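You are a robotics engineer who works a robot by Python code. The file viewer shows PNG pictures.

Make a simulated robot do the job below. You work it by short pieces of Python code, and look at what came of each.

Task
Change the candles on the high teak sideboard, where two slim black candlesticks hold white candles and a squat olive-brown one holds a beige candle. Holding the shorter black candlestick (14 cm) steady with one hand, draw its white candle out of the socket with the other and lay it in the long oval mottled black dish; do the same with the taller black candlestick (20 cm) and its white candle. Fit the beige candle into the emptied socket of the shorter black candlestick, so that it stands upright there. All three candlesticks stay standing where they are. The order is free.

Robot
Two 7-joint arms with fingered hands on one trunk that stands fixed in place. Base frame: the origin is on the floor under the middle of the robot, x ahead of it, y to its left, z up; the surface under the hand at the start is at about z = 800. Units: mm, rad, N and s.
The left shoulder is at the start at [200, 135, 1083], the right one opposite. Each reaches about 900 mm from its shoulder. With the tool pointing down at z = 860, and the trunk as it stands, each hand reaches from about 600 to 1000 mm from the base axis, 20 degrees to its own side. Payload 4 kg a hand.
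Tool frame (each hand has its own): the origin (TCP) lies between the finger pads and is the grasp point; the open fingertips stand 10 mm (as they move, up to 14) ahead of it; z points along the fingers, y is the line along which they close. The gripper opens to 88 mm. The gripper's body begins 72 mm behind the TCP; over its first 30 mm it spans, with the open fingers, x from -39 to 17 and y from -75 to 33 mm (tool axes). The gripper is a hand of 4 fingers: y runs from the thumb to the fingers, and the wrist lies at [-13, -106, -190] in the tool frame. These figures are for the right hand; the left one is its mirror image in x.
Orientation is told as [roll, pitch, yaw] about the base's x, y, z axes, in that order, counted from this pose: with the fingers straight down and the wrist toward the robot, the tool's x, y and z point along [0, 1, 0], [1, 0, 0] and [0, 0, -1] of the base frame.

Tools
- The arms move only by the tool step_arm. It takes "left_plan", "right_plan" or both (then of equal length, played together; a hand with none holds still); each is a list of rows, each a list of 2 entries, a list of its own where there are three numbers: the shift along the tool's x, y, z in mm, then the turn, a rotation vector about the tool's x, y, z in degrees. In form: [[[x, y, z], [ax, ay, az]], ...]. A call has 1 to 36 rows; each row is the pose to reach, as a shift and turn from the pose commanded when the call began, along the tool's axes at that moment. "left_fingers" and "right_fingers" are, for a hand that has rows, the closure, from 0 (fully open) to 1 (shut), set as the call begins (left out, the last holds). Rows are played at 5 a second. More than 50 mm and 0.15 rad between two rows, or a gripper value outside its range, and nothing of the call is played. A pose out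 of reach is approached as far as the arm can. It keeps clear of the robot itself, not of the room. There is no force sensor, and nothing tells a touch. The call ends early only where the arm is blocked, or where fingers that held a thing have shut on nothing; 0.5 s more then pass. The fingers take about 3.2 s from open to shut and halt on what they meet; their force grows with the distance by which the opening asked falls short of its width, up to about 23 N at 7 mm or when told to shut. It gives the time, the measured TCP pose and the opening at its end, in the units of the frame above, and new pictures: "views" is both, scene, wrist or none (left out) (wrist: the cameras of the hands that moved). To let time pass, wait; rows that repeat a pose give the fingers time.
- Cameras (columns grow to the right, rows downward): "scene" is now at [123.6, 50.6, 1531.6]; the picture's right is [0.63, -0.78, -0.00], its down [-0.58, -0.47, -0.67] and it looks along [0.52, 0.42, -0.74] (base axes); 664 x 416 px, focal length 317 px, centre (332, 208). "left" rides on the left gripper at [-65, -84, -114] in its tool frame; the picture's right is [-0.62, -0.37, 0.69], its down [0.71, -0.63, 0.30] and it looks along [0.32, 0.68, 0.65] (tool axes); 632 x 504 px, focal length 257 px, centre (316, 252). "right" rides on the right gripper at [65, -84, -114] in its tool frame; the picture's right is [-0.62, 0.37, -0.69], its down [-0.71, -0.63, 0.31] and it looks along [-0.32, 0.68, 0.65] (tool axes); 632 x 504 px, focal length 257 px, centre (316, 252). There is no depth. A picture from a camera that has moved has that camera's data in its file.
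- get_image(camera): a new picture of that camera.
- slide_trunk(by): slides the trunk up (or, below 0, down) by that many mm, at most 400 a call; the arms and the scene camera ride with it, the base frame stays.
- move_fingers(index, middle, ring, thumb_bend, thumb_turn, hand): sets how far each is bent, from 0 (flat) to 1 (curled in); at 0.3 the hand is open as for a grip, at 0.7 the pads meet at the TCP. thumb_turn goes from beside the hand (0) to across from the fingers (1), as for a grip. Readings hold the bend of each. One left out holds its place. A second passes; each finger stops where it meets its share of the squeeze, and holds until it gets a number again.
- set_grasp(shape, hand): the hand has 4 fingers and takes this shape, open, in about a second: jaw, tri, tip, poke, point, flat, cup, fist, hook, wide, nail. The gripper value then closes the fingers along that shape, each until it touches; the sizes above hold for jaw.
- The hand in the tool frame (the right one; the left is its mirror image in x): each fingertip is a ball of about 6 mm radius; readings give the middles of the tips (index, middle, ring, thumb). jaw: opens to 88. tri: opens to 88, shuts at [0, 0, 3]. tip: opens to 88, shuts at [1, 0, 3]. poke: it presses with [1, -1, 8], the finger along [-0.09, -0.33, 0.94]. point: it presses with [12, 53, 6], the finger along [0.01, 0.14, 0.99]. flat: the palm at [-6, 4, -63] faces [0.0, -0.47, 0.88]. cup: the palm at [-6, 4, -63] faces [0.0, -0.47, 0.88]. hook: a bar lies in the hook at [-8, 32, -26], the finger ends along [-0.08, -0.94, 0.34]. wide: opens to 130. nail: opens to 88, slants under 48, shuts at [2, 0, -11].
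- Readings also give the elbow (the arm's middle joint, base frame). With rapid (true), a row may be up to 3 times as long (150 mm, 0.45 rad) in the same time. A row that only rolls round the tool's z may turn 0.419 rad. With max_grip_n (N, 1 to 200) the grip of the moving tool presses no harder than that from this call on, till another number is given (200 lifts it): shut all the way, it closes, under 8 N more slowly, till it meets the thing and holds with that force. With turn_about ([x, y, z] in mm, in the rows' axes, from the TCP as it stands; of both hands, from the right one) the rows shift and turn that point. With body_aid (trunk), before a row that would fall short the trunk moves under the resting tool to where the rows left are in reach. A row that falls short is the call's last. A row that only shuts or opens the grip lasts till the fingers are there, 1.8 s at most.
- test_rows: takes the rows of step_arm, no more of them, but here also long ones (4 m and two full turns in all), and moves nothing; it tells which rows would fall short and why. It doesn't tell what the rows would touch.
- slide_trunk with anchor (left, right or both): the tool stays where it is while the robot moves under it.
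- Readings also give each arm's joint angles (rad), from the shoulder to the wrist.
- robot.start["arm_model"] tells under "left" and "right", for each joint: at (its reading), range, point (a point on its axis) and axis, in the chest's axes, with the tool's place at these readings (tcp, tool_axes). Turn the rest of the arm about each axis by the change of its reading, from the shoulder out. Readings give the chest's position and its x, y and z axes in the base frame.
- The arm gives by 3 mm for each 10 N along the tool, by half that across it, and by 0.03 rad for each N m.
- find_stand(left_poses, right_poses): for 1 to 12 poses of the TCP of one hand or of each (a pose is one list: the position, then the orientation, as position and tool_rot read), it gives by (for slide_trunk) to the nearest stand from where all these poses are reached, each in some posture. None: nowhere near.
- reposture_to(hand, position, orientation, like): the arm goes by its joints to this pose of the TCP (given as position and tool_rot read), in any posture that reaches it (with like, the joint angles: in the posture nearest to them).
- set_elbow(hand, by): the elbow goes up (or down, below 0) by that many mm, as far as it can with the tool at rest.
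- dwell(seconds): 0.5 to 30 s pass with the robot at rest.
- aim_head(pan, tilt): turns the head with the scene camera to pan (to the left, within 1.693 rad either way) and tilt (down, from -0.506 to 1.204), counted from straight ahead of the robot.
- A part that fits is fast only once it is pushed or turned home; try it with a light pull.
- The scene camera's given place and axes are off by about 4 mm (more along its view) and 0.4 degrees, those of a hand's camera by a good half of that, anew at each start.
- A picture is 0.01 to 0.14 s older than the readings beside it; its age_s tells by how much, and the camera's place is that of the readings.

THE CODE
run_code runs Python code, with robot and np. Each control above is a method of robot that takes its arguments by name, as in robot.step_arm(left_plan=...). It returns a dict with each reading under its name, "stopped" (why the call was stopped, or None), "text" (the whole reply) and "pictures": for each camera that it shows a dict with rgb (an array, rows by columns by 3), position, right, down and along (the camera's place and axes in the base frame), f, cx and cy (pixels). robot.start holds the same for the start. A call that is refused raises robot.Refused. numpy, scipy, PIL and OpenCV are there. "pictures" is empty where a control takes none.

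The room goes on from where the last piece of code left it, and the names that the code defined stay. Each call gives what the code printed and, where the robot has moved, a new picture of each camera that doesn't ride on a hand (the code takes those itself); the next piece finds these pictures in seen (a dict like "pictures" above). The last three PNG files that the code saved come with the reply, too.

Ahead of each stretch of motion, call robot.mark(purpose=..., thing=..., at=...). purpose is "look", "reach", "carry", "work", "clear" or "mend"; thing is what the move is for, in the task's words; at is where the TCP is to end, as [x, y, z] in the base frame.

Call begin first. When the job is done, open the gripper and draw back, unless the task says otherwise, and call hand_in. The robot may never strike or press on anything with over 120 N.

Request:
begin()

```text
The code runs in /workdir/runs/start0.
time_s: 0.0
left_position: [394.6, 466.1, 1227.8]
left_tool_rot: [0.0, 0.001, -0.001]
left_finger_gap: 87.7
left_shape: jaw
left_bend: [0.3, 0.3, 0.3, 0.3, 0.97]
left_fingertips: [[-5.1, 48.8, 1.7], [8.7, 50.0, 3.1], [23.2, 50.3, -0.2], [-0.2, -49.4, 0.6]]
left_joint angles: [1.107, -0.007, -0.215, 1.772, 0.656, 1.267, -1.489]
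left_elbow: [207.0, 167.4, 1444.9]
right_position: [628.4, -32.2, 1292.1]
right_tool_rot: [0.002, 0.002, 0.001]
right_finger_gap: 87.4
right_shape: jaw
right_bend: [0.3, 0.3, 0.3, 0.3, 0.97]
right_fingertips: [[4.5, 49.0, 2.1], [-8.9, 50.0, 3.2], [-22.9, 50.1, -0.5], [-0.3, -49.8, 1.3]]
right_joint angles: [-0.136, -0.065, 0.127, 1.632, -0.183, 0.955, 0.323]
right_elbow: [212.0, -127.3, 1444.1]
trunk travel left (down, up): [-538.0, 232.0]
chest position: [201.7, 0.3, 1082.7]
chest axes: [[1.0, 0.0, -0.001], [0.0, 1.0, -0.0003], [0.001, 0.0003, 1.0]]
head pan, tilt: [0.681, 0.833]
at 0 s; pictures: scene
```

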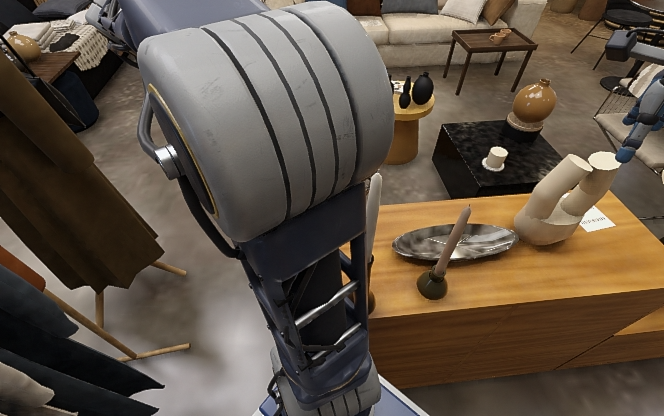

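```python
import numpy as np, cv2, json
from PIL import Image
print({k:(v if k not in('pictures',) else list(v)) for k,v in robot.start.items()})
def save(p,name,s=2):
    im=Image.fromarray(np.asarray(p['rgb']).astype('uint8'))
    im=im.resize((int(im.width*s),int(im.height*s)),Image.LANCZOS); im.save(name)
P={}
for c in ['scene','left','right']:
    r=robot.get_image(camera=c)
    P[c]=r['pictures'][c]
    save(P[c],c+'.png')
    print(c,{k:v for k,v in P[c].items() if k!='rgb'})
```

```text
{'stopped': None, 'text': 'time_s: 0.0\nleft_position: [394.6, 466.1, 1227.8]\nleft_tool_rot: [0.0, 0.001, -0.001]\nleft_finger_gap: 87.7\nleft_shape: jaw\nleft_bend: [0.3, 0.3, 0.3, 0.3, 0.97]\nleft_fingertips: [[-5.1, 48.8, 1.7], [8.7, 50.0, 3.1], [23.2, 50.3, -0.2], [-0.2, -49.4, 0.6]]\nleft_joint angles: [1.107, -0.007, -0.215, 1.772, 0.656, 1.267, -1.489]\nleft_elbow: [207.0, 167.4, 1444.9]\nright_position: [628.4, -32.2, 1292.1]\nright_tool_rot: [0.002, 0.002, 0.001]\nright_finger_gap: 87.4\nright_shape: jaw\nright_bend: [0.3, 0.3, 0.3, 0.3, 0.97]\nright_fingertips: [[4.5, 49.0, 2.1], [-8.9, 50.0, 3.2], [-22.9, 50.1, -0.5], [-0.3, -49.8, 1.3]]\nright_joint angles: [-0.136, -0.065, 0.127, 1.632, -0.183, 0.955, 0.323]\nright_elbow: [212.0, -127.3, 1444.1]\ntrunk travel left (down, up): [-538.0, 232.0]\nchest position: [201.7, 0.3, 1082.7]\nchest axes: [[1.0, 0.0, -0.001], [0.0, 1.0, -0.0003], [0.001, 0.0003, 1.0]]\nhead pan, tilt: [0.681, 0.833]', 'time_s': 0.0, 'left_position': [394.6, 466.1, 1227.8], 'left_tool_rot': [0.0, 0.001, -0.001], 'left_finger_gap': 87.7, 'left_shape': 'jaw', 'left_bend': [0.3, 0.3, 0.3, 0.3, 0.97], 'left_fingertips': [[-5.1, 48.8, 1.7], [8.7, 50.0, 3.1], [23.2, 50.3, -0.2], [-0.2, -49.4, 0.6]], 'left_joint angles': [1.107, -0.007, -0.215, 1.772, 0.656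, 1.267, -1.489], 'left_elbow': [207.0, 167.4, 1444.9], 'right_position': [628.4, -32.2, 1292.1], 'right_tool_rot': [0.002, 0.002, 0.001], 'right_finger_gap': 87.4, 'right_shape': 'jaw', 'right_bend': [0.3, 0.3, 0.3, 0.3, 0.97], 'right_fingertips': [[4.5, 49.0, 2.1], [-8.9, 50.0, 3.2], [-22.9, 50.1, -0.5], [-0.3, -49.8, 1.3]], 'right_joint angles': [-0.136, -0.065, 0.127, 1.632, -0.183, 0.955, 0.323], 'right_elbow': [212.0, -127.3, 1444.1], 'trunk travel left (down, up)': [-538.0, 232.0], 'chest position': [201.7, 0.3, 1082.7], 'chest axes': [[1.0, 0.0, -0.001], [0.0, 1.0, -0.0003], [0.001, 0.0003, 1.0]], 'head pan, tilt': [0.681, 0.833], 'pictures': ['scene', 'right', 'left'], 'arm_model': {'left': {'at': [1.10671, -0.00785, -0.2138, 1.77151, 0.65572, 1.26624, -1.48807], 'range': [[-2.16421, 2.16421], [-1.46608, 2.05949], [-2.56563, 2.56563], [0.03491, 2.56563], [-2.86234, 2.86234], [-2.00713, 2.00713], [-3.00197, 3.00197]], 'point': [[-1.0, 134.8, -149.5], [-1.1, 134.7, 0.5], [-1.6, 133.9, 108.6], [6.4, 168.0, 361.2], [33.0, 272.1, 378.0], [85.9, 478.7, 336.3], [128.1, 478.8, 280.5]], 'axis': [[-0.001, -0.0003, 1.0], [-0.8942, 0.4476, -0.0008], [0.0045, 0.0072, -1.0], [-0.9688, 0.2477, -0.0026], [-0.2436, -0.9508, 0.1915], [-0.7953, 0.0828, -0.6005], [-0.6026, -0.0002, 0.798]], 'slides': [False, False, False, False, False, False, False], 'tcp': [192.0, 466.2, 146.6], 'tool_axes': [[0.0, 1.0, 0.0003], [1.0, 0.0, 0.001], [0.001, 0.0003, -1.0]]}, 'right': {'at': [-0.13648, -0.06493, 0.12706, 1.63153, -0.18343, 0.95417, 0.32323], 'range': [[-2.16421, 2.16421], [-1.46608, 2.05949], [-2.56563, 2.56563], [0.03491, 2.56563], [-2.86234, 2.86234], [-2.00713, 2.00713], [-3.00197, 3.00197]], 'point': [[-1.0, -135.2, -149.5], [-1.1, -135.3, 0.5], [-8.2, -136.3, 108.3], [11.0, -128.9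, 362.5], [109.5, -102.1, 400.0], [319.3, -45.5, 401.0], [361.5, -45.4, 345.1]], 'axis': [[0.001, 0.0003, -1.0], [-0.136, 0.9907, 0.0001], [-0.0653, -0.0091, 0.9978], [-0.2602, 0.9655, -0.0082], [0.9655, 0.2602, 0.0047], [-0.2546, 0.9481, -0.1904], [0.6025, 0.0015, -0.7982]], 'slides': [False, False, False, False, False, False, False], 'tcp': [425.4, -32.6, 211.3], 'tool_axes': [[-0.0011, 1.0, 0.001], [1.0, 0.0011, 0.0008], [0.0008, 0.001, -1.0]]}}}
scene {'position': array([ 123.6,   50.6, 1531.6]), 'right': array([ 6.293e-01, -7.772e-01, -5.000e-04]), 'down': array([-0.5759, -0.4659, -0.6717]), 'along': array([ 0.5218,  0.423 , -0.7408]), 'f': 317.0, 'cx': 332.0, 'cy': 208.0, 'age_s': 0.03}
left {'position': array([ 310.4,  402.6, 1342. ]), 'right': array([-0.3682, -0.6205, -0.6924]), 'down': array([-0.6313,  0.7136, -0.3037]), 'along': array([ 0.6825,  0.3252, -0.6545]), 'f': 257.2, 'cx': 316.0, 'cy': 252.0, 'age_s': 0.053}
right {'position': array([ 544.3,   33. , 1406. ]), 'right': array([ 0.3708, -0.6201,  0.6914]), 'down': array([-0.629 , -0.7153, -0.3043]), 'along': array([ 0.6833, -0.3222, -0.6553]), 'f': 257.2, 'cx': 316.0, 'cy': 252.0, 'age_s': 0.031}
at 0 s; pictures: scene.png, left.png, right.png
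```

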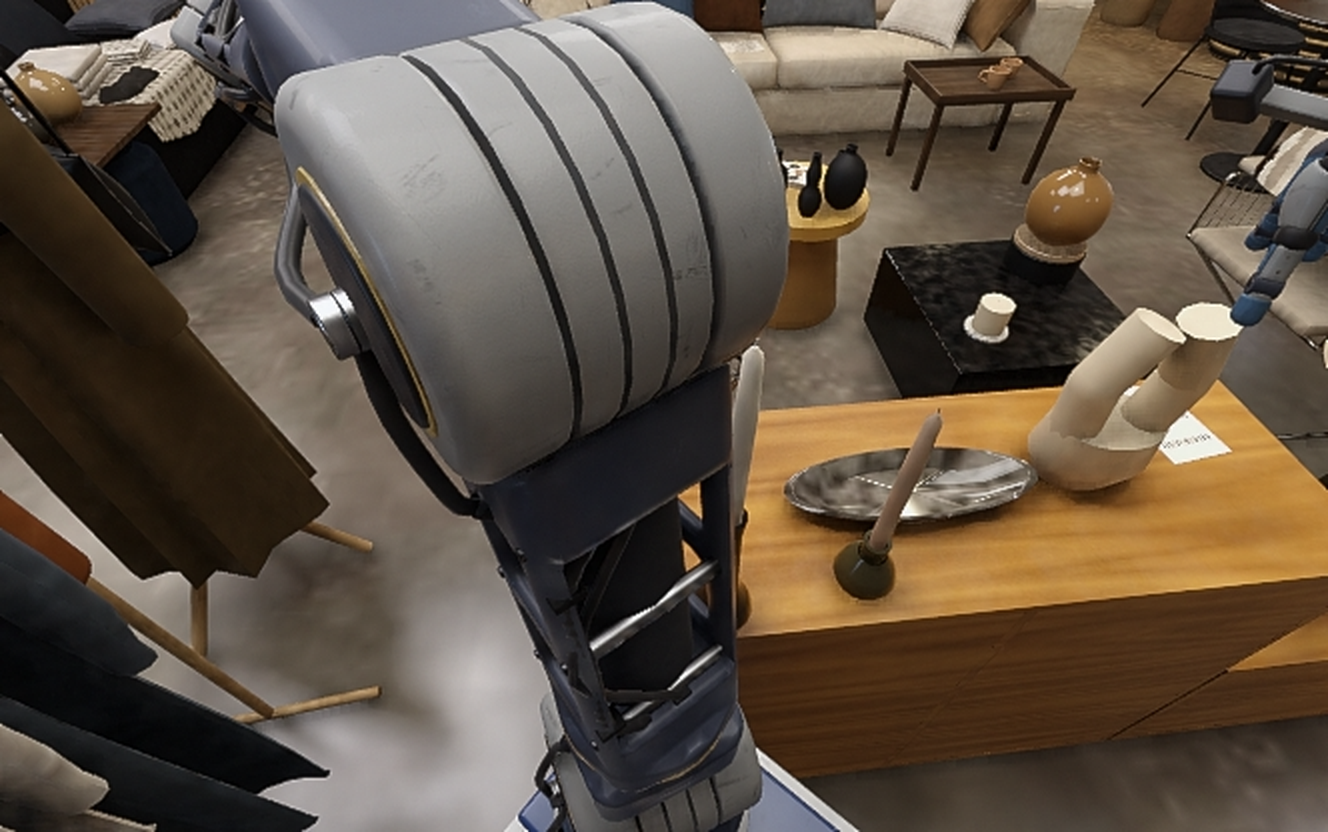

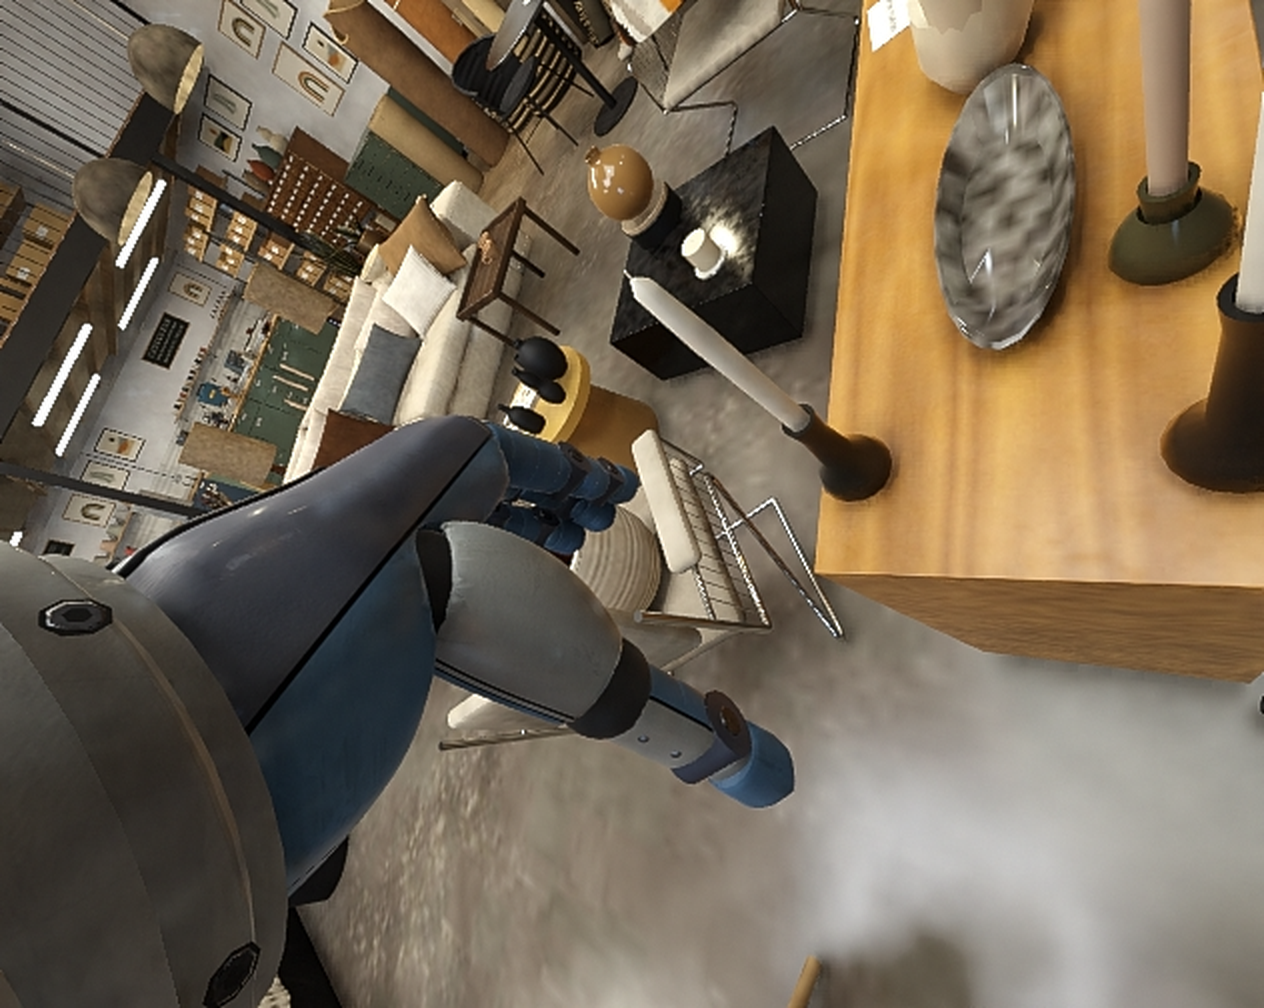

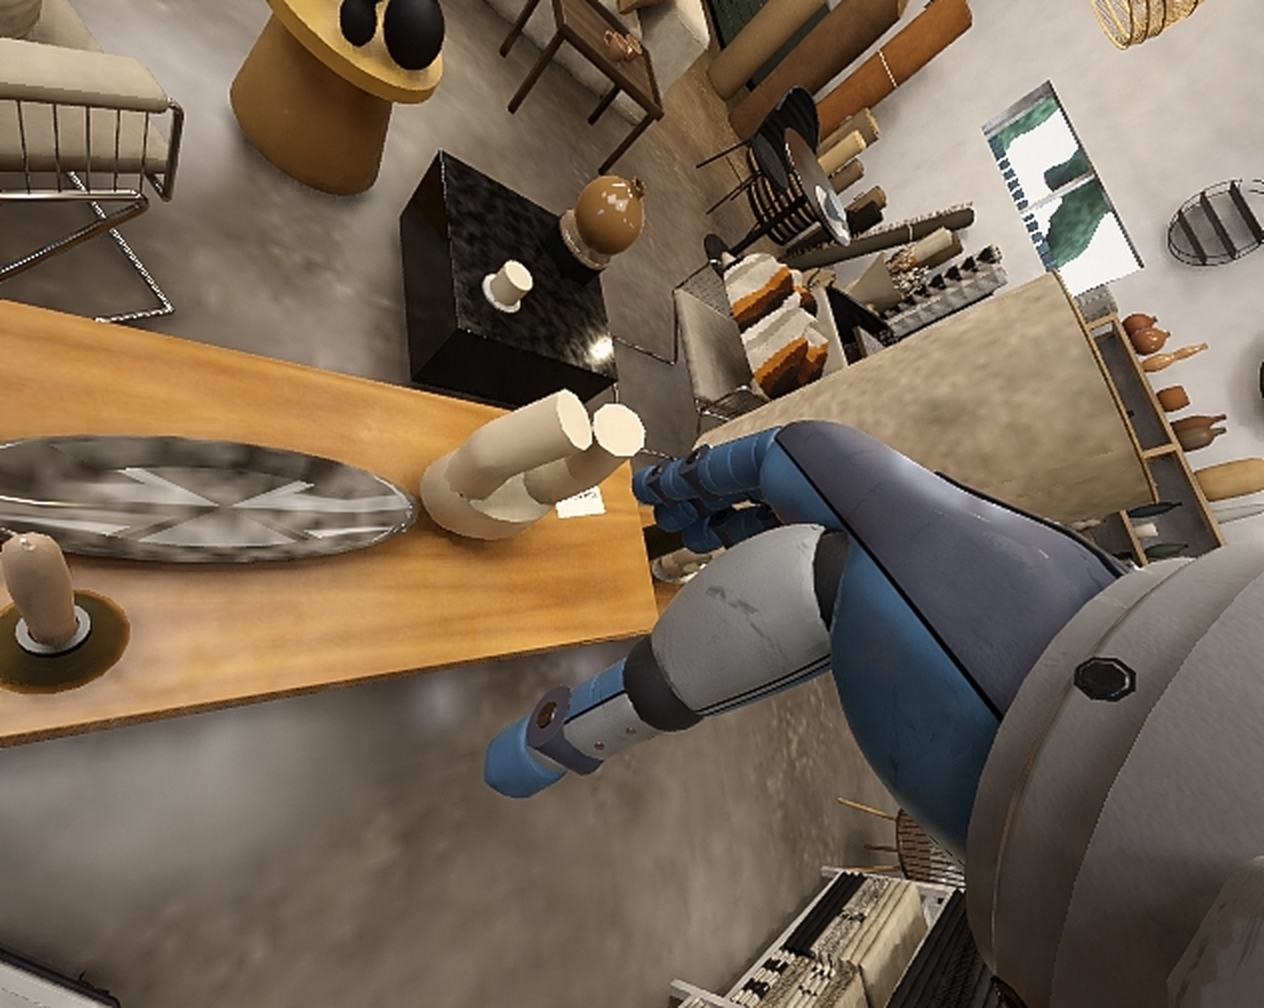

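```python
def ray(p,u,v):
    d=np.array(p['along'])+np.array(p['right'])*(u-p['cx'])/p['f']+np.array(p['down'])*(v-p['cy'])/p['f']
    return np.array(p['position'],float),d/np.linalg.norm(d)
def onz(p,u,v,z):
    o,d=ray(p,u,v); return o+d*(z-o[2])/d[2]
def proj(p,X):
    d=np.array(X,float)-np.array(p['position']); w=d@np.array(p['along'])
    return np.stack([p['cx']+p['f']*(d@np.array(p['right']))/w,p['cy']+p['f']*(d@np.array(p['down']))/w],-1)
def tri(obs):
    A=np.zeros((3,3));b=np.zeros(3);R=[]
    for p,u,v in obs:
        o,d=ray(p,u,v);M=np.eye(3)-np.outer(d,d);A+=M;b+=M@o;R.append((o,M))
    X=np.linalg.solve(A,b)
    return X.round(1),[round(float(np.linalg.norm(M@(X-o))),1) for o,M in R]
def crop(p,x0,y0,x1,y1,name,s=6,grid=True,gamma=1.0,pts=None):
    a=np.asarray(p['rgb']).astype('uint8')
    if gamma!=1: a=(255*(a/255.)**gamma).astype('uint8')
    im=cv2.resize(a[y0:y1,x0:x1],None,fx=s,fy=s,interpolation=cv2.INTER_CUBIC).copy()
    if grid:
        st=10 if s>=5 else 20
        for x in range((x0//st+1)*st,x1,st):
            X=int((x-x0)*s); cv2.line(im,(X,0),(X,8),(0,255,0),1); 
            if (x//st)%2==0: cv2.putText(im,str(x),(X-12,20),0,0.4,(0,255,0),1)
            for y in range((y0//st+1)*st,y1,st): cv2.circle(im,(X,int((y-y0)*s)),1,(0,255,0),-1)
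        for y in range((y0//st+1)*st,y1,st):
            Y=int((y-y0)*s); cv2.line(im,(0,Y),(8,Y),(0,255,0),1); cv2.putText(im,str(y),(10,Y+4),0,0.4,(0,255,0),1)
    if pts is not None:
        for q in proj(p,np.array(pts)):
            cv2.circle(im,(int((q[0]-x0)*s),int((q[1]-y0)*s)),1,(255,0,0),-1)
    Image.fromarray(im).save(name)
P0=dict(P)
crop(P['scene'],350,140,560,330,'a.png',6,gamma=.8)
crop(P['left'],400,0,632,300,'b.png',4,gamma=.7)
crop(P['right'],0,140,340,380,'c.png',4,gamma=.8)
```

```text
at 0 s; pictures: a.png, b.png, c.png
```

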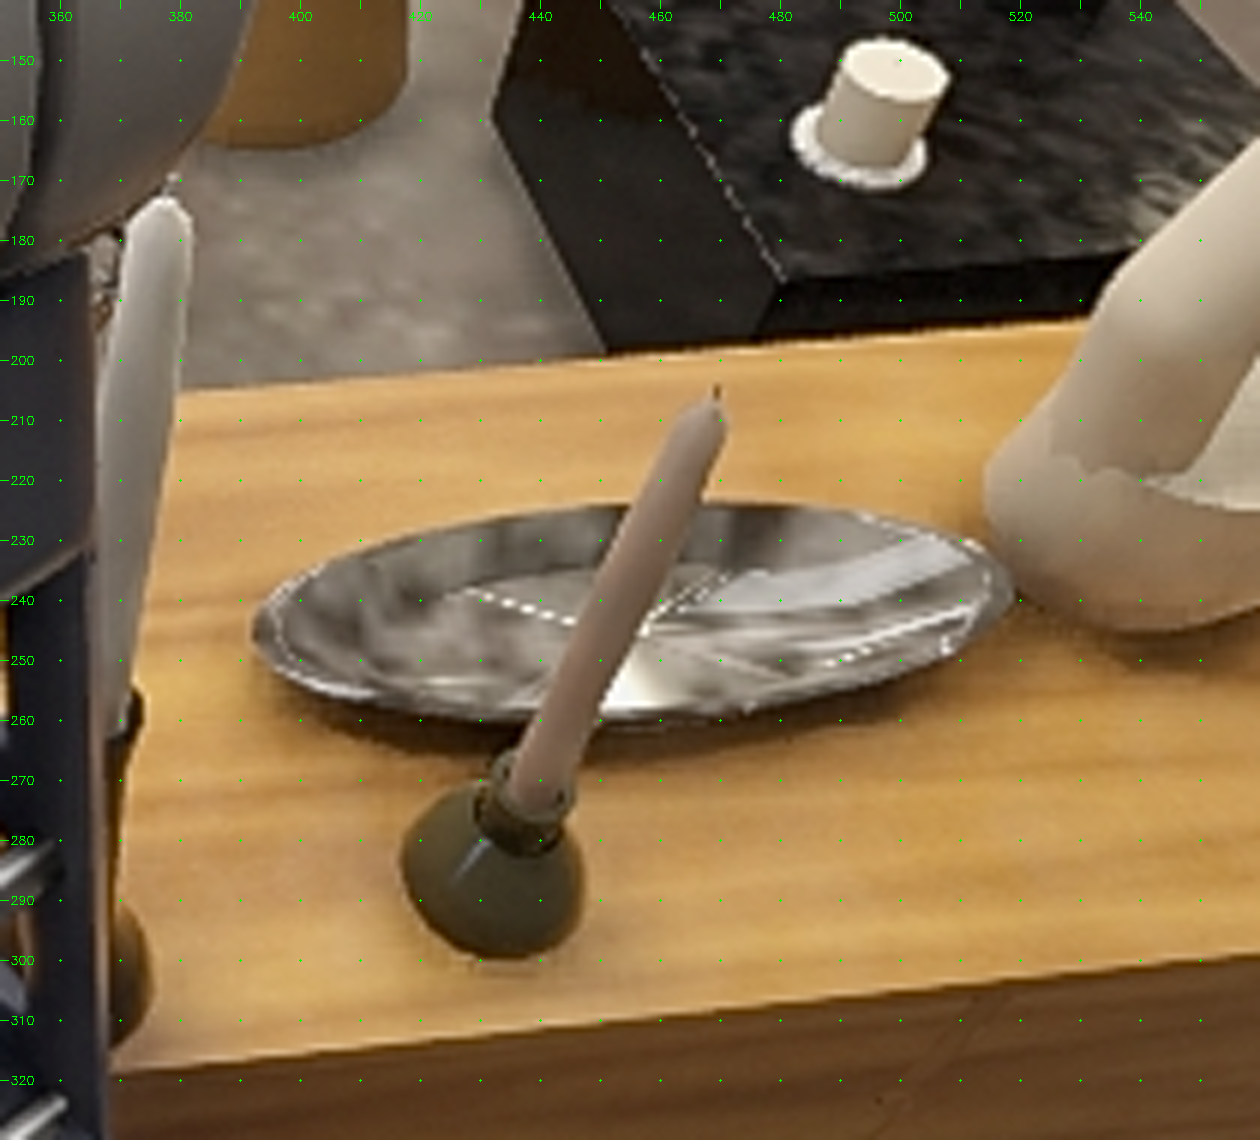

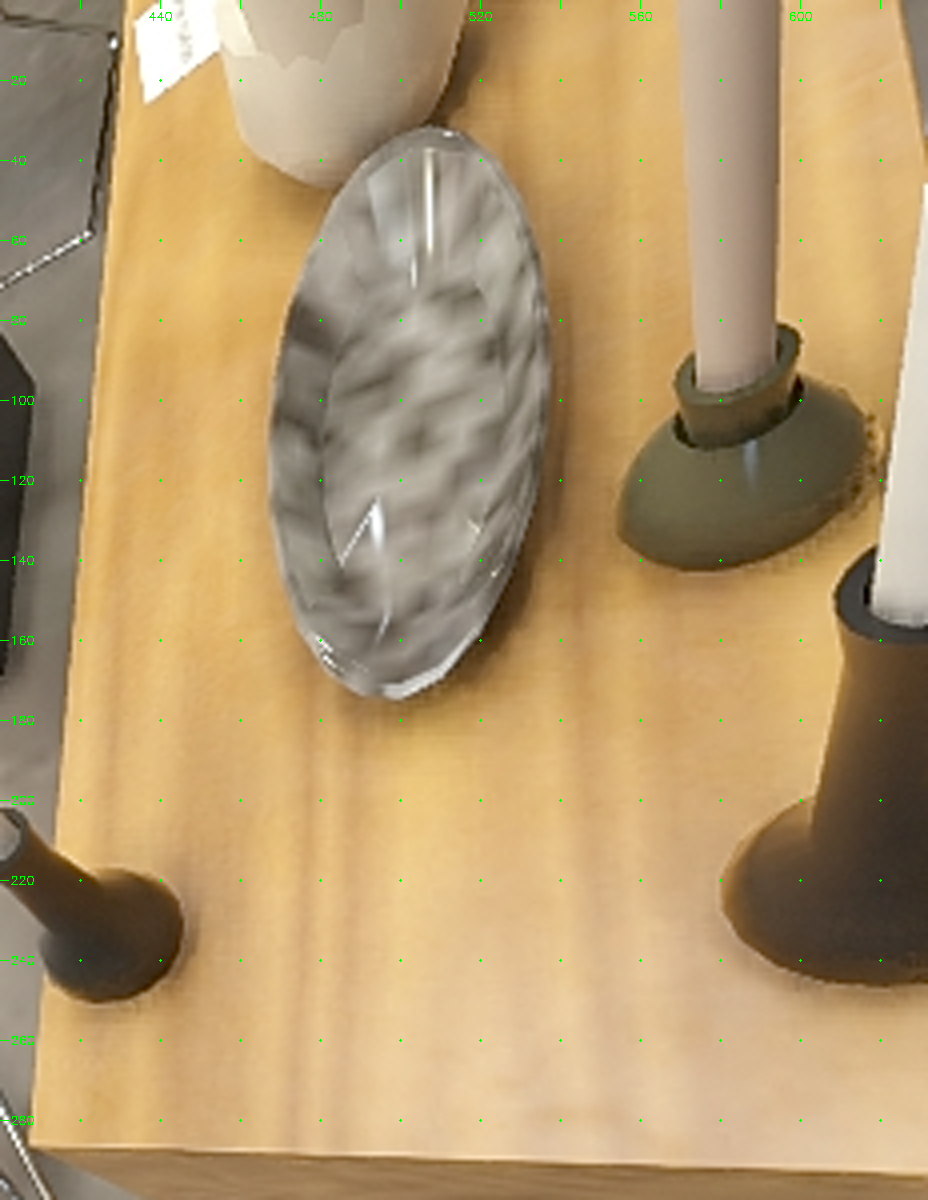

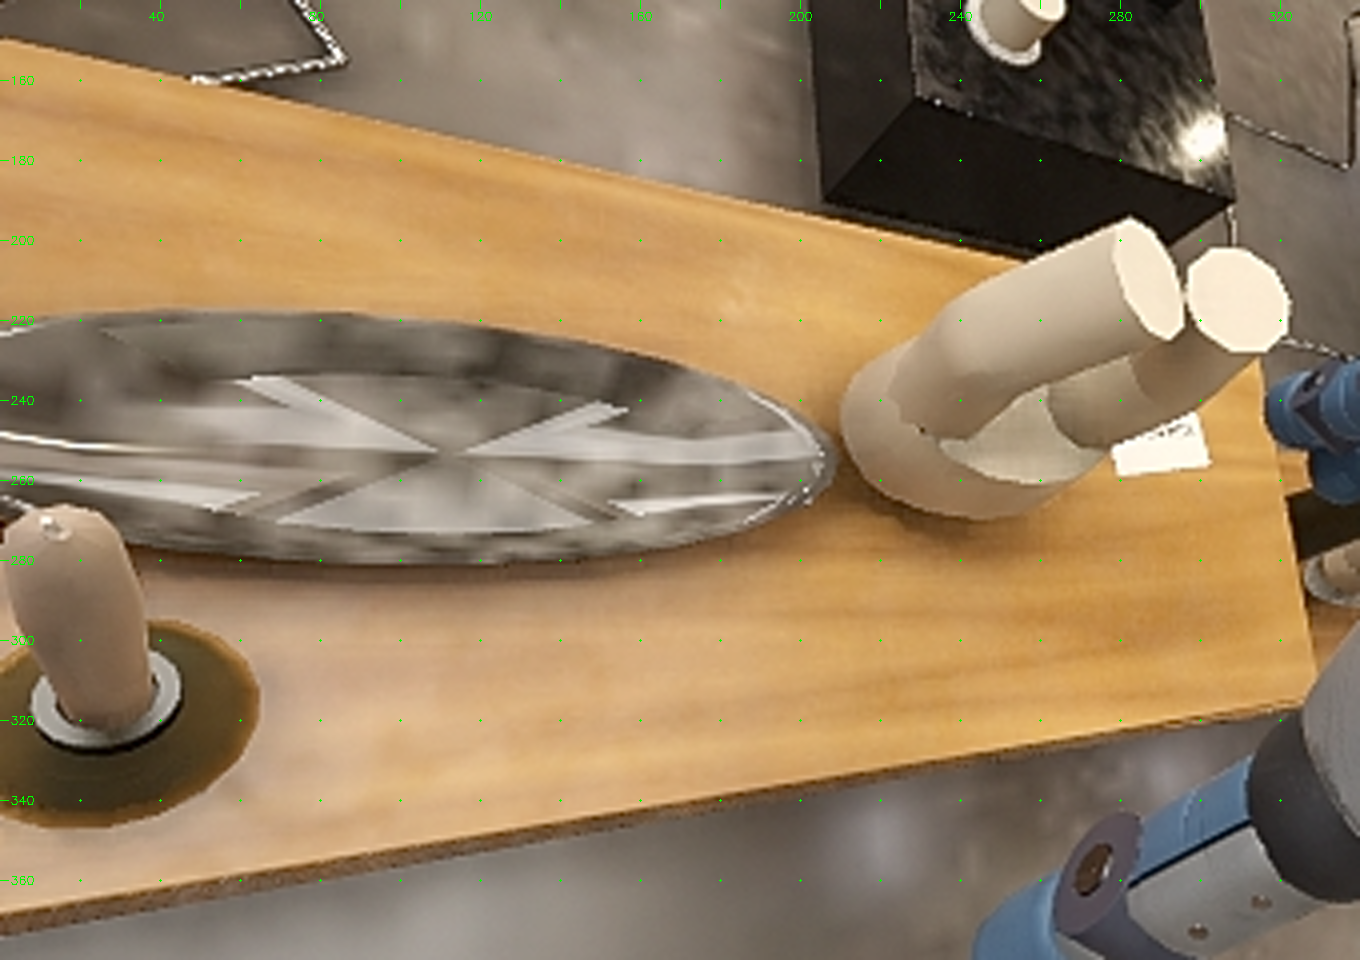

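```python
S,L,R=P['scene'],P['left'],P['right']
print('beige tip',tri([(S,468.5,207),(R,13,271)]))
print('beige socket',tri([(S,438.7,271.2),(R,26.5,314),(L,584.5,90.5)]))
print('dish right end',tri([(S,519,239),(R,209,254),(L,510,31.5)]))
print('dish left end',tri([(S,392,245),(L,497,174)]))
print('dish centre',tri([(S,456,245.5),(R,113,253)]))
print('paper',tri([(S,587.5,232),(R,279,258.5)]),tri([(S,615.5,225.5),(R,302.5,255.5)]))
print('corner',tri([(S,609,190),(R,315,230)]))
print('vase top',tri([(S,604,161),(R,309.5,214.5)]),tri([(S,580,163),(R,287,209.5)]))
print('near stick socket', tri([(S,366,258),(L,627,147)]))
for z in [800,850,880,900]:
    print(z,'edge',onz(S,370,319,z).round(),onz(S,560,299,z).round(),onz(R,0,368,z).round(),onz(R,328,315,z).round())
    print('   far',onz(S,380,206,z).round(),onz(S,530,193.5,z).round(),onz(R,0,150,z).round(),onz(R,250,204,z).round(),onz(L,407.5,286,z).round(),onz(L,432,0,z).round())
```

```text
beige tip (array([ 584.7,  103.9, 1103.3]), [1.2, 1.2])
beige socket (array([583.2, 102.5, 880.1]), [1.4, 1.8, 2.1])
dish right end (array([852.7, -17.4, 829.2]), [2.6, 12.9, 11.1])
dish left end (array([614.3, 241.1, 827.2]), [2.1, 2.1])
dish centre (array([733.8, 109.8, 817.3]), [3.7, 3.7])
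paper (array([1032.7, -168.2,  800.2]), [1.6, 1.6]) (array([1121.4, -231.1,  793.6]), [0.6, 0.6])
corner (array([1129.9, -165.9,  896.8]), [9.1, 9.1])
vase top (array([ 963.3,  -77.5, 1062. ]), [0.2, 0.2]) (array([ 919.5,  -35.1, 1062.4]), [0.6, 0.6])
near stick socket (array([438. , 219.7, 994.2]), [1.7, 1.7])
800 edge [420. 176. 800.] [ 757. -161.  800.] [524.  76. 800.] [1019. -424.  800.]
   far [740. 357. 800.] [1093.    8.  800.] [753. 350. 800.] [1095.   10.  800.] [580. 517. 800.] [1230. -127.  800.]
850 edge [400. 167. 850.] [ 714. -146.  850.] [525.  73. 850.] [ 980. -387.  850.]
   far [698. 336. 850.] [1027.   11.  850.] [736. 324. 850.] [1050.   12.  850.] [555. 507. 850.] [1145.  -78.  850.]
880 edge [388. 162. 880.] [ 688. -138.  880.] [526.  70. 880.] [ 956. -364.  880.]
   far [673. 323. 880.] [987.  13. 880.] [726. 308. 880.] [1023.   13.  880.] [540. 500. 880.] [1094.  -49.  880.]
900 edge [380. 158. 900.] [ 671. -132.  900.] [527.  69. 900.] [ 941. -349.  900.]
   far [656. 315. 900.] [960.  14. 900.] [719. 297. 900.] [1004.   14.  900.] [530. 496. 900.] [1060.  -29.  900.]
at 0 s; pictures: none, as the robot has not moved
```

```python
crop(L,300,120,460,260,'a.png',8,gamma=.6)
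crop(L,540,40,632,260,'b.png',5,gamma=.6)
def closest_z(p,u,v,xy):
    o,d=ray(p,u,v); t=((np.array(xy)-o[:2])@d[:2])/(d[:2]@d[:2]); return (o+t*d).round(1)
print('short base',onz(L,428,233.5,803).round(1))
print('short socket',onz(L,399,210,940).round(1))
print('short tip',closest_z(L,316.5,140,onz(L,399,210,940)[:2]))
print('tall tip',closest_z(S,377.5,173.5,[438,220]))
print('tall',onz(L,627,147,1000))
for n,(u,v) in dict(a=(407.5,286),b=(632,293)).items(): print(onz(L,u,v,800))
```

```text
short base [637.9 404.7 803. ]
short socket [634.  406.7 940. ]
short tip [ 634.   407.1 1164.9]
tall tip [ 438.3  219.5 1220.2]
tall [ 434.1738831   223.46339446 1000.        ]
[580.00165327 517.10159773 800.        ]
[355.57418338 289.77615961 800.        ]
at 0 s; pictures: a.png, b.png
```

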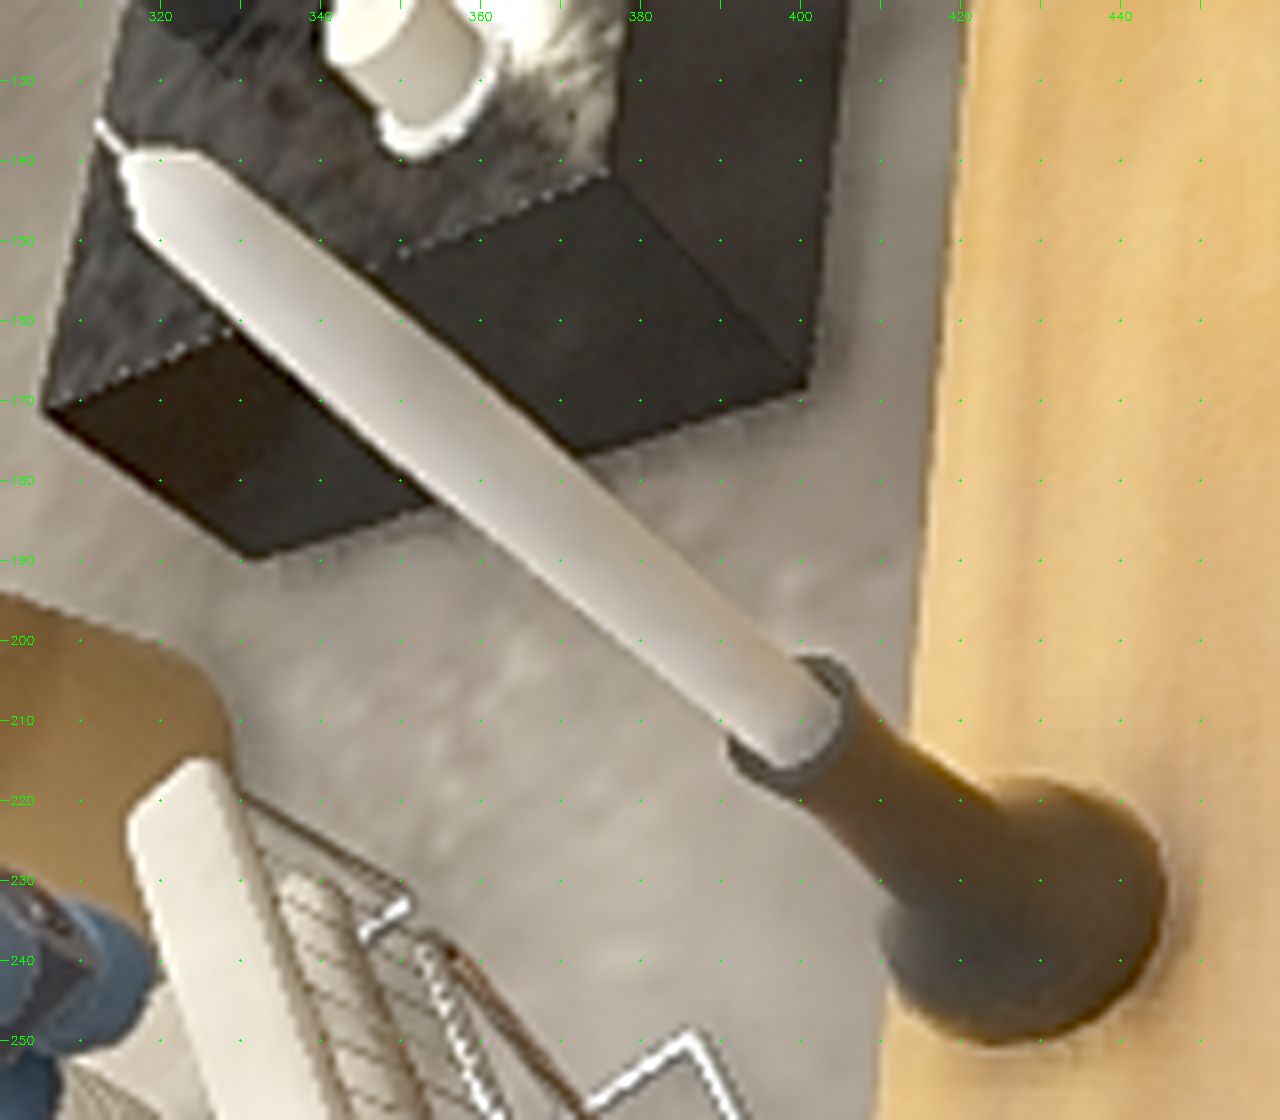

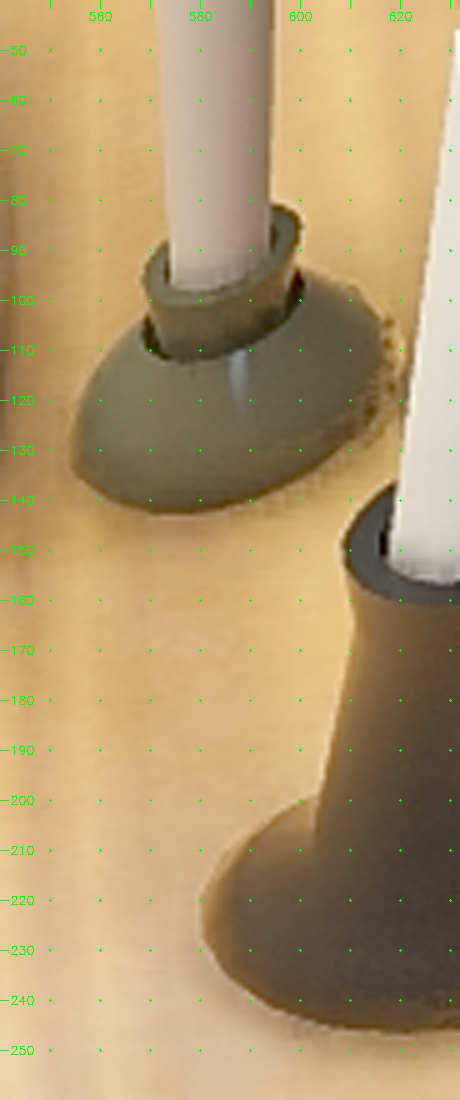

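```python
from scipy.spatial.transform import Rotation as Rot, Slerp
from scipy.optimize import least_squares
AM=robot.start['arm_model']
R0=np.array([[0,1,0],[1,0,0],[0,0,-1.]]).T
def rpy2R(r): return Rot.from_euler('xyz',r).as_matrix()@R0
def R2rpy(Rm): return Rot.from_matrix(Rm@R0.T).as_euler('xyz')
CH=np.array([201.7,0.3,1082.7])
def rod(a,t):
    K=np.array([[0,-a[2],a[1]],[a[2],0,-a[0]],[-a[1],a[0],0]]); return np.eye(3)+np.sin(t)*K+(1-np.cos(t))*K@K
_M={h:dict(at=np.array(m['at']),pt=np.array(m['point']),ax=np.array([np.array(a)/np.linalg.norm(a) for a in m['axis']]),rg=np.array(m['range']),tcp=np.array(m['tcp']),ta=np.array(m['tool_axes']).T) for h,m in AM.items()}
def fk(h,q,ch=None):
    ch=CH if ch is None else ch
    m=_M[h];Rm=np.eye(3);t=np.zeros(3);pts=[];axs=[]
    for i in range(7):
        pts.append(Rm@m['pt'][i]+t+ch);axs.append(Rm@m['ax'][i])
        Ri=rod(m['ax'][i],q[i]-m['at'][i]); ti=m['pt'][i]-Ri@m['pt'][i]
        t=Rm@ti+t;Rm=Rm@Ri
    return Rm@m['tcp']+t+ch,Rm@m['ta'],np.array(pts),np.array(axs)
def ik(h,p,Rm,q0,ch=None,it=60):
    q=np.array(q0,float);rg=_M[h]['rg']
    for k in range(it):
        pp,RR,pts,axs=fk(h,q,ch)
        e=np.r_[(p-pp)/300,Rot.from_matrix(Rm@RR.T).as_rotvec()]
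        if np.linalg.norm(e)<1e-4:break
        J=np.vstack([np.cross(axs,pp-pts).T/300,axs.T])
        dq=J.T@np.linalg.solve(J@J.T+1e-3*np.eye(6),e)
        dq*=min(1,0.3/np.abs(dq).max())
        q=np.clip(q+dq,rg[:,0]+.03,rg[:,1]-.03)
    return q,np.linalg.norm(e)
def side(h,az,pitch=0):
    # handshake pose: index on top, fingers along azimuth az (deg), pitched down by pitch
    a=np.radians(az);t=np.radians(pitch)
    z=np.array([np.cos(a)*np.cos(t),np.sin(a)*np.cos(t),-np.sin(t)])
    up=np.array([np.cos(a)*np.sin(t),np.sin(a)*np.sin(t),np.cos(t)])
    x=up if h=='right' else -up
    return np.stack([x,np.cross(z,x),z],1)
def interp(p0,R0_,p1,R1,n):
    sl=Slerp([0,1],Rot.from_matrix([R0_,R1]))
    return [(np.array(p0)+(np.array(p1)-p0)*s,sl(s).as_matrix()) for s in np.linspace(0,1,n+1)[1:]]
def track(h,q,path,ch=None):
    out=[]
    for p,Rm in path:
        q,e=ik(h,p,Rm,q,ch);out.append((q,e))
    return out
st=robot.start
qL=np.array(st['left_joint angles']);qR=np.array(st['right_joint angles'])
TALL=np.array([436,222.]);SHORT=np.array([635,406.]);OLIVE=np.array([583.5,103.])
np.set_printoptions(suppress=True,precision=2,linewidth=160)
def tryp(h,q,p,Rm,ch=None,lab=''):
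    p0,Rs,_,_=fk(h,q,ch)
    q2,e=track(h,q,interp(p0,Rs,p,Rm,20),ch)[-1]
    pts=fk(h,q2,ch)[2]
    print(lab,h,'e%.3f'%e,q2,'elb',pts[3].round(),'wr',pts[5].round()); return q2
for az in [-150,-130,-110,-90,-70,-50]: tryp('left',qL,np.r_[TALL,960],side('left',az),lab='tall %d'%az)
for az in [-90,-70,-50,-30,-10]: tryp('left',qL,np.r_[SHORT,905],side('left',az),lab='short %d'%az)
for az in [80,100,120,140]: tryp('right',qR,np.r_[TALL,1105],side('right',az),lab='tall %d'%az)
for az in [70,90,110,130]: tryp('right',qR,np.r_[SHORT,1045],side('right',az),lab='short %d'%az)
for az in [50,70,90,110,130]: tryp('right',qR,np.r_[OLIVE,985],side('right',az),lab='olive %d'%az)
tryp('right',qR,np.r_[737,116,830],rpy2R([0,0,np.pi/4]),lab='dish');
```

```text
tall -150 left e0.000 [ 0.75  1.01  0.1   1.88  0.48  1.76 -1.37] elb [ 440.  353. 1246.] wr [547. 409. 947.]
tall -130 left e0.000 [ 0.88  0.97  0.06  2.    0.68  1.67 -1.43] elb [ 406.  379. 1256.] wr [477. 435. 947.]
tall -110 left e0.000 [ 1.    0.94  0.02  2.16  0.88  1.58 -1.53] elb [ 371.  398. 1265.] wr [401. 437. 947.]
tall -90 left e0.000 [ 1.11  0.93 -0.03  2.34  1.09  1.53 -1.7 ] elb [ 338.  414. 1269.] wr [330. 412. 947.]
tall -70 left e0.003 [ 1.21  0.96 -0.06  2.54  1.32  1.53 -1.93] elb [ 310.  432. 1260.] wr [272. 365. 947.]
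tall -50 left e0.283 [ 1.29  1.05 -0.07  2.54  1.55  1.63 -2.21] elb [ 290.  454. 1231.] wr [246. 358. 927.]
short -90 left e0.000 [ 1.02  1.32  0.11  1.24  1.23  1.67 -0.98] elb [ 393.  437. 1137.] wr [529. 596. 892.]
short -70 left e0.000 [ 1.08  1.2   0.12  1.59  1.49  1.48 -1.22] elb [ 369.  441. 1178.] wr [471. 548. 892.]
short -50 left e0.000 [ 1.12  1.14  0.16  1.89  1.85  1.4  -1.49] elb [ 356.  440. 1202.] wr [432. 483. 892.]
short -30 left e0.000 [ 1.1   1.12  0.21  2.12  2.28  1.48 -1.76] elb [ 362.  434. 1208.] wr [418. 409. 892.]
short -10 left e0.000 [ 1.02  1.15  0.3   2.26  2.73  1.69 -1.91] elb [ 390.  421. 1200.] wr [430. 335. 892.]
tall 80 right e0.391 [-2.    0.52 -1.    2.54  0.3  -1.36  1.96] elb [ 146.   57. 1385.] wr [ 317.  113. 1119.]
tall 100 right e0.302 [-0.79  0.33 -0.05  2.54  2.79  1.49 -1.52] elb [ 309.  -28. 1412.] wr [ 402.   52. 1114.]
tall 120 right e0.000 [-0.5   0.41  0.03  2.53  2.21  1.44 -1.42] elb [ 356.  -48. 1399.] wr [ 439.    5. 1092.]
tall 140 right e0.000 [-0.32  0.51  0.16  2.3   1.77  1.42 -1.25] elb [ 395.  -64. 1380.] wr [ 513.   19. 1092.]
short 70 right e0.000 [-1.53  1.04 -0.79  1.79  0.51 -0.85  1.93] elb [ 241.  187. 1244.] wr [ 471.  264. 1032.]
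short 90 right e0.181 [-0.52  0.89  0.4   1.8   2.83  1.04 -1.8 ] elb [ 455.   28. 1283.] wr [ 528.  214. 1031.]
short 110 right e0.000 [-0.33  0.99  0.53  1.64  2.35  0.86 -1.51] elb [ 496.  -15. 1256.] wr [ 600.  191. 1032.]
short 130 right e0.000 [-0.23  1.15  0.67  1.34  1.58  0.81 -0.98] elb [ 527.  -35. 1204.] wr [ 676.  192. 1032.]
olive 50 right e0.056 [-1.12  0.93 -0.39  2.54  0.62 -1.64  2.  ] elb [ 348.  136. 1273.] wr [388.  34. 971.]
olive 70 right e0.067 [-0.02  0.93  0.4   2.54  2.83  1.79 -1.97] elb [ 509. -116. 1272.] wr [432. -35. 970.]
olive 90 right e0.000 [-0.2   0.85 -0.03  2.45  2.39  1.7  -1.66] elb [ 490.  -77. 1294.] wr [478. -87. 972.]
olive 110 right e0.000 [-0.01  0.86  0.07  2.23  1.92  1.51 -1.55] elb [ 498. -131. 1290.] wr [ 549. -112.  972.]
olive 130 right e0.000 [ 0.08  0.93  0.16  1.97  1.51  1.45 -1.32] elb [ 510. -152. 1270.] wr [ 624. -111.  972.]
dish right e0.000 [-0.05  0.95  0.41  1.71 -0.25 -0.04 -0.33] elb [ 513. -104. 1265.] wr [ 671.   32. 1020.]
at 0 s; pictures: none, as the robot has not moved
```

```python
cur=dict(robot.start)
CMD={h:(np.array(cur[h+'_position']),rpy2R(cur[h+'_tool_rot'])) for h in('left','right')}
def rows(h,path):
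    p0,Rs=CMD[h]
    return [[list(map(float,Rs.T@(p-p0))),list(map(float,np.degrees(Rot.from_matrix(Rs.T@Rm).as_rotvec())))] for p,Rm in path]
# hand spheres (right hand, tool frame)
def handsph(h,gap=88):
    g=gap/2+6
    s=[]
    for x in (5,-9,-23):
        s+=[(x,g,1,8),(x,g+2,-15,9),(x*1.15,max(g-3,30),-35,10),(x*1.2,36,-55,12)]
    s+=[(0,-g,1,8),(0,-g,-15,9),(0,-max(g-5,28),-35,11),(0,-38,-60,15),(0,-35,-85,20)]
    for x in (0,-22): s+=[(x,18,-72,18),(x,-5,-90,20),(x,-30,-105,20)]
    s+=[(-13,-55,-122,36),(-13,-70,-142,42),(-13,-88,-166,45),(-13,-106,-190,52)]
    s+=[(68,-88,-118,20),(45,-88,-135,14)]
    s=np.array(s,float)
    if h=='left': s[:,0]*=-1
    return s
def body(h,q,ch=None,gap=88):
    p,Rm,pts,_=fk(h,q,ch); s=handsph(h,gap)
    W=np.c_[p+s[:,:3]@Rm.T,s[:,3]]
    ex=[np.r_[pts[5]+(pts[4]-pts[5])*t,50] for t in np.linspace(0,1,8)]+[np.r_[pts[3]+(pts[4]-pts[3])*t,55] for t in (0,.5)]+[np.r_[pts[1]+(pts[3]-pts[1])*t,55] for t in np.linspace(.2,1,8)]
    return np.vstack([W,ex])
def col(xy,z0,z1,r): return np.array([[xy[0],xy[1],z,r] for z in np.linspace(z0,z1-r*.5,int((z1-z0)/8)+2)])
OB=dict(tall=col(TALL,800,1000,19),tallc=col(TALL,1000,1230,11),short=col(SHORT,800,940,19),shortc=col(SHORT,940,1170,11),olive=np.vstack([col(OLIVE,800,880,20),[[*OLIVE,815,43]]]),beige=col(OLIVE,880,1110,11),
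        vase=np.vstack([col((905,-30),800,1060,50),col((960,-80),800,1060,50),[[930,-55,850,75]]]))
def clear(B,names=None):
    o={}
    for n in (names or OB):
        O=OB[n];D=np.linalg.norm(B[:,None,:3]-O[None,:,:3],axis=2)-B[:,None,3]-O[None,:,3]
        o[n]=(int(D.min()),int(D.min(1).argmin()))
    return o
pathR=interp(*CMD['right'],np.r_[480,120,1200],side('right',130),14)
r=robot.test_rows(right_plan=rows('right',pathR)); print(r)
for dz in (0,100,200):
    ch=CH+[0,0,dz]
    for az in (80,90,100,110):
      for pit in (0,15):
        q,e=ik('right',np.r_[SHORT,1060],side('right',az,pit),[0.3,0.9,0,1.7,-0.5,-1,1.5],ch,200)
        print(dz,az,pit,'%.3f'%e,q,fk('right',q,ch)[2][3].round(),clear(body('right',q,ch),['tall','beige']))
```

```text
{'stopped': None, 'text': 'every row is in reach\nright fingertips at the last pose, as now bent (base frame): [[515.0, 153.0, 1206.0], [515.0, 154.0, 1192.0], [517.0, 152.0, 1178.0], [439.0, 88.0, 1201.0]]', 'every row is in reach': '', 'right fingertips at the last pose, as now bent (base frame)': [[515.0, 153.0, 1206.0], [515.0, 154.0, 1192.0], [517.0, 152.0, 1178.0], [439.0, 88.0, 1201.0]], 'pictures': {}}
0 80 0 0.000 [-0.54  0.87  0.49  1.82  0.12 -1.1   1.14] [ 447.   32. 1290.] {'tall': (13, 26), 'beige': (61, 33)}
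0 80 15 0.000 [-0.62  0.74  0.39  1.81  0.31 -0.8   0.97] [ 412.   32. 1326.] {'tall': (53, 26), 'beige': (85, 31)}
0 90 0 0.000 [-0.47  0.88  0.48  1.8  -0.15 -1.    1.28] [ 459.   15. 1288.] {'tall': (37, 26), 'beige': (30, 32)}
0 90 15 0.000 [-0.53  0.75  0.4   1.79 -0.03 -0.71  1.15] [ 427.   15. 1323.] {'tall': (70, 26), 'beige': (52, 31)}
0 100 0 0.000 [-0.4   0.9   0.48  1.74 -0.45 -0.92  1.46] [ 472.   -1. 1281.] {'tall': (70, 26), 'beige': (0, 32)}
0 100 15 0.000 [-0.44  0.79  0.44  1.74 -0.4  -0.64  1.37] [ 445.   -2. 1315.] {'tall': (95, 26), 'beige': (23, 31)}
0 110 0 0.000 [-0.36  0.94  0.48  1.65 -0.78 -0.87  1.68] [ 485.  -11. 1270.] {'tall': (105, 26), 'beige': (-24, 32)}
0 110 15 0.000 [-0.37  0.84  0.47  1.65 -0.83 -0.6   1.65] [ 464.  -15. 1301.] {'tall': (125, 26), 'beige': (3, 31)}
100 80 0 0.000 [-0.54  1.12  0.49  1.74  0.01 -1.25  1.13] [ 483.   53. 1311.] {'tall': (13, 26), 'beige': (56, 33)}
100 80 15 0.000 [-0.59  0.98  0.42  1.78  0.2  -0.99  0.98] [ 456.   55. 1356.] {'tall': (53, 26), 'beige': (84, 31)}
100 90 0 0.000 [-0.47  1.12  0.47  1.72 -0.23 -1.14  1.24] [ 494.   35. 1311.] {'tall': (37, 26), 'beige': (28, 32)}
100 90 15 0.000 [-0.53  0.98  0.41  1.76 -0.09 -0.89  1.11] [ 469.   38. 1355.] {'tall': (70, 26), 'beige': (52, 31)}
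100 100 0 0.000 [-0.42  1.13  0.46  1.67 -0.5  -1.04  1.39] [ 505.   19. 1306.] {'tall': (70, 26), 'beige': (0, 32)}
100 100 15 0.000 [-0.46  1.    0.41  1.71 -0.41 -0.8   1.27] [ 482.   21. 1349.] {'tall': (95, 26), 'beige': (26, 31)}
100 110 0 0.000 [-0.39  1.16  0.44  1.57 -0.8  -0.98  1.59] [ 512.   10. 1298.] {'tall': (105, 26), 'beige': (-16, 32)}
100 110 15 0.000 [-0.41  1.04  0.42  1.62 -0.77 -0.74  1.49] [ 495.    8. 1338.] {'tall': (125, 26), 'beige': (10, 31)}
200 80 0 0.000 [-0.55  1.38  0.48  1.58 -0.1  -1.32  1.12] [ 500.   66. 1320.] {'tall': (13, 26), 'beige': (55, 33)}
200 80 15 0.000 [-0.58  1.24  0.43  1.66  0.09 -1.1   0.97] [ 485.   72. 1370.] {'tall': (53, 26), 'beige': (83, 31)}
200 90 0 0.000 [-0.49  1.37  0.45  1.56 -0.33 -1.21  1.23] [ 510.   49. 1322.] {'tall': (37, 26), 'beige': (28, 32)}
200 90 15 0.000 [-0.53  1.23  0.41  1.64 -0.17 -1.    1.08] [ 497.   54. 1371.] {'tall': (70, 26), 'beige': (53, 31)}
200 100 0 0.000 [-0.45  1.38  0.42  1.5  -0.58 -1.12  1.37] [ 518.   35. 1320.] {'tall': (70, 26), 'beige': (2, 32)}
200 100 15 0.000 [-0.48  1.24  0.39  1.59 -0.45 -0.9   1.22] [ 507.   39. 1367.] {'tall': (95, 26), 'beige': (28, 31)}
200 110 0 0.000 [-0.43  1.4   0.39  1.4  -0.84 -1.05  1.56] [ 523.   27. 1313.] {'tall': (105, 26), 'beige': (-10, 32)}
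200 110 15 0.000 [-0.44  1.26  0.37  1.5  -0.78 -0.83  1.42] [ 515.   28. 1359.] {'tall': (125, 26), 'beige': (16, 31)}
at 0 s; pictures: scene
```

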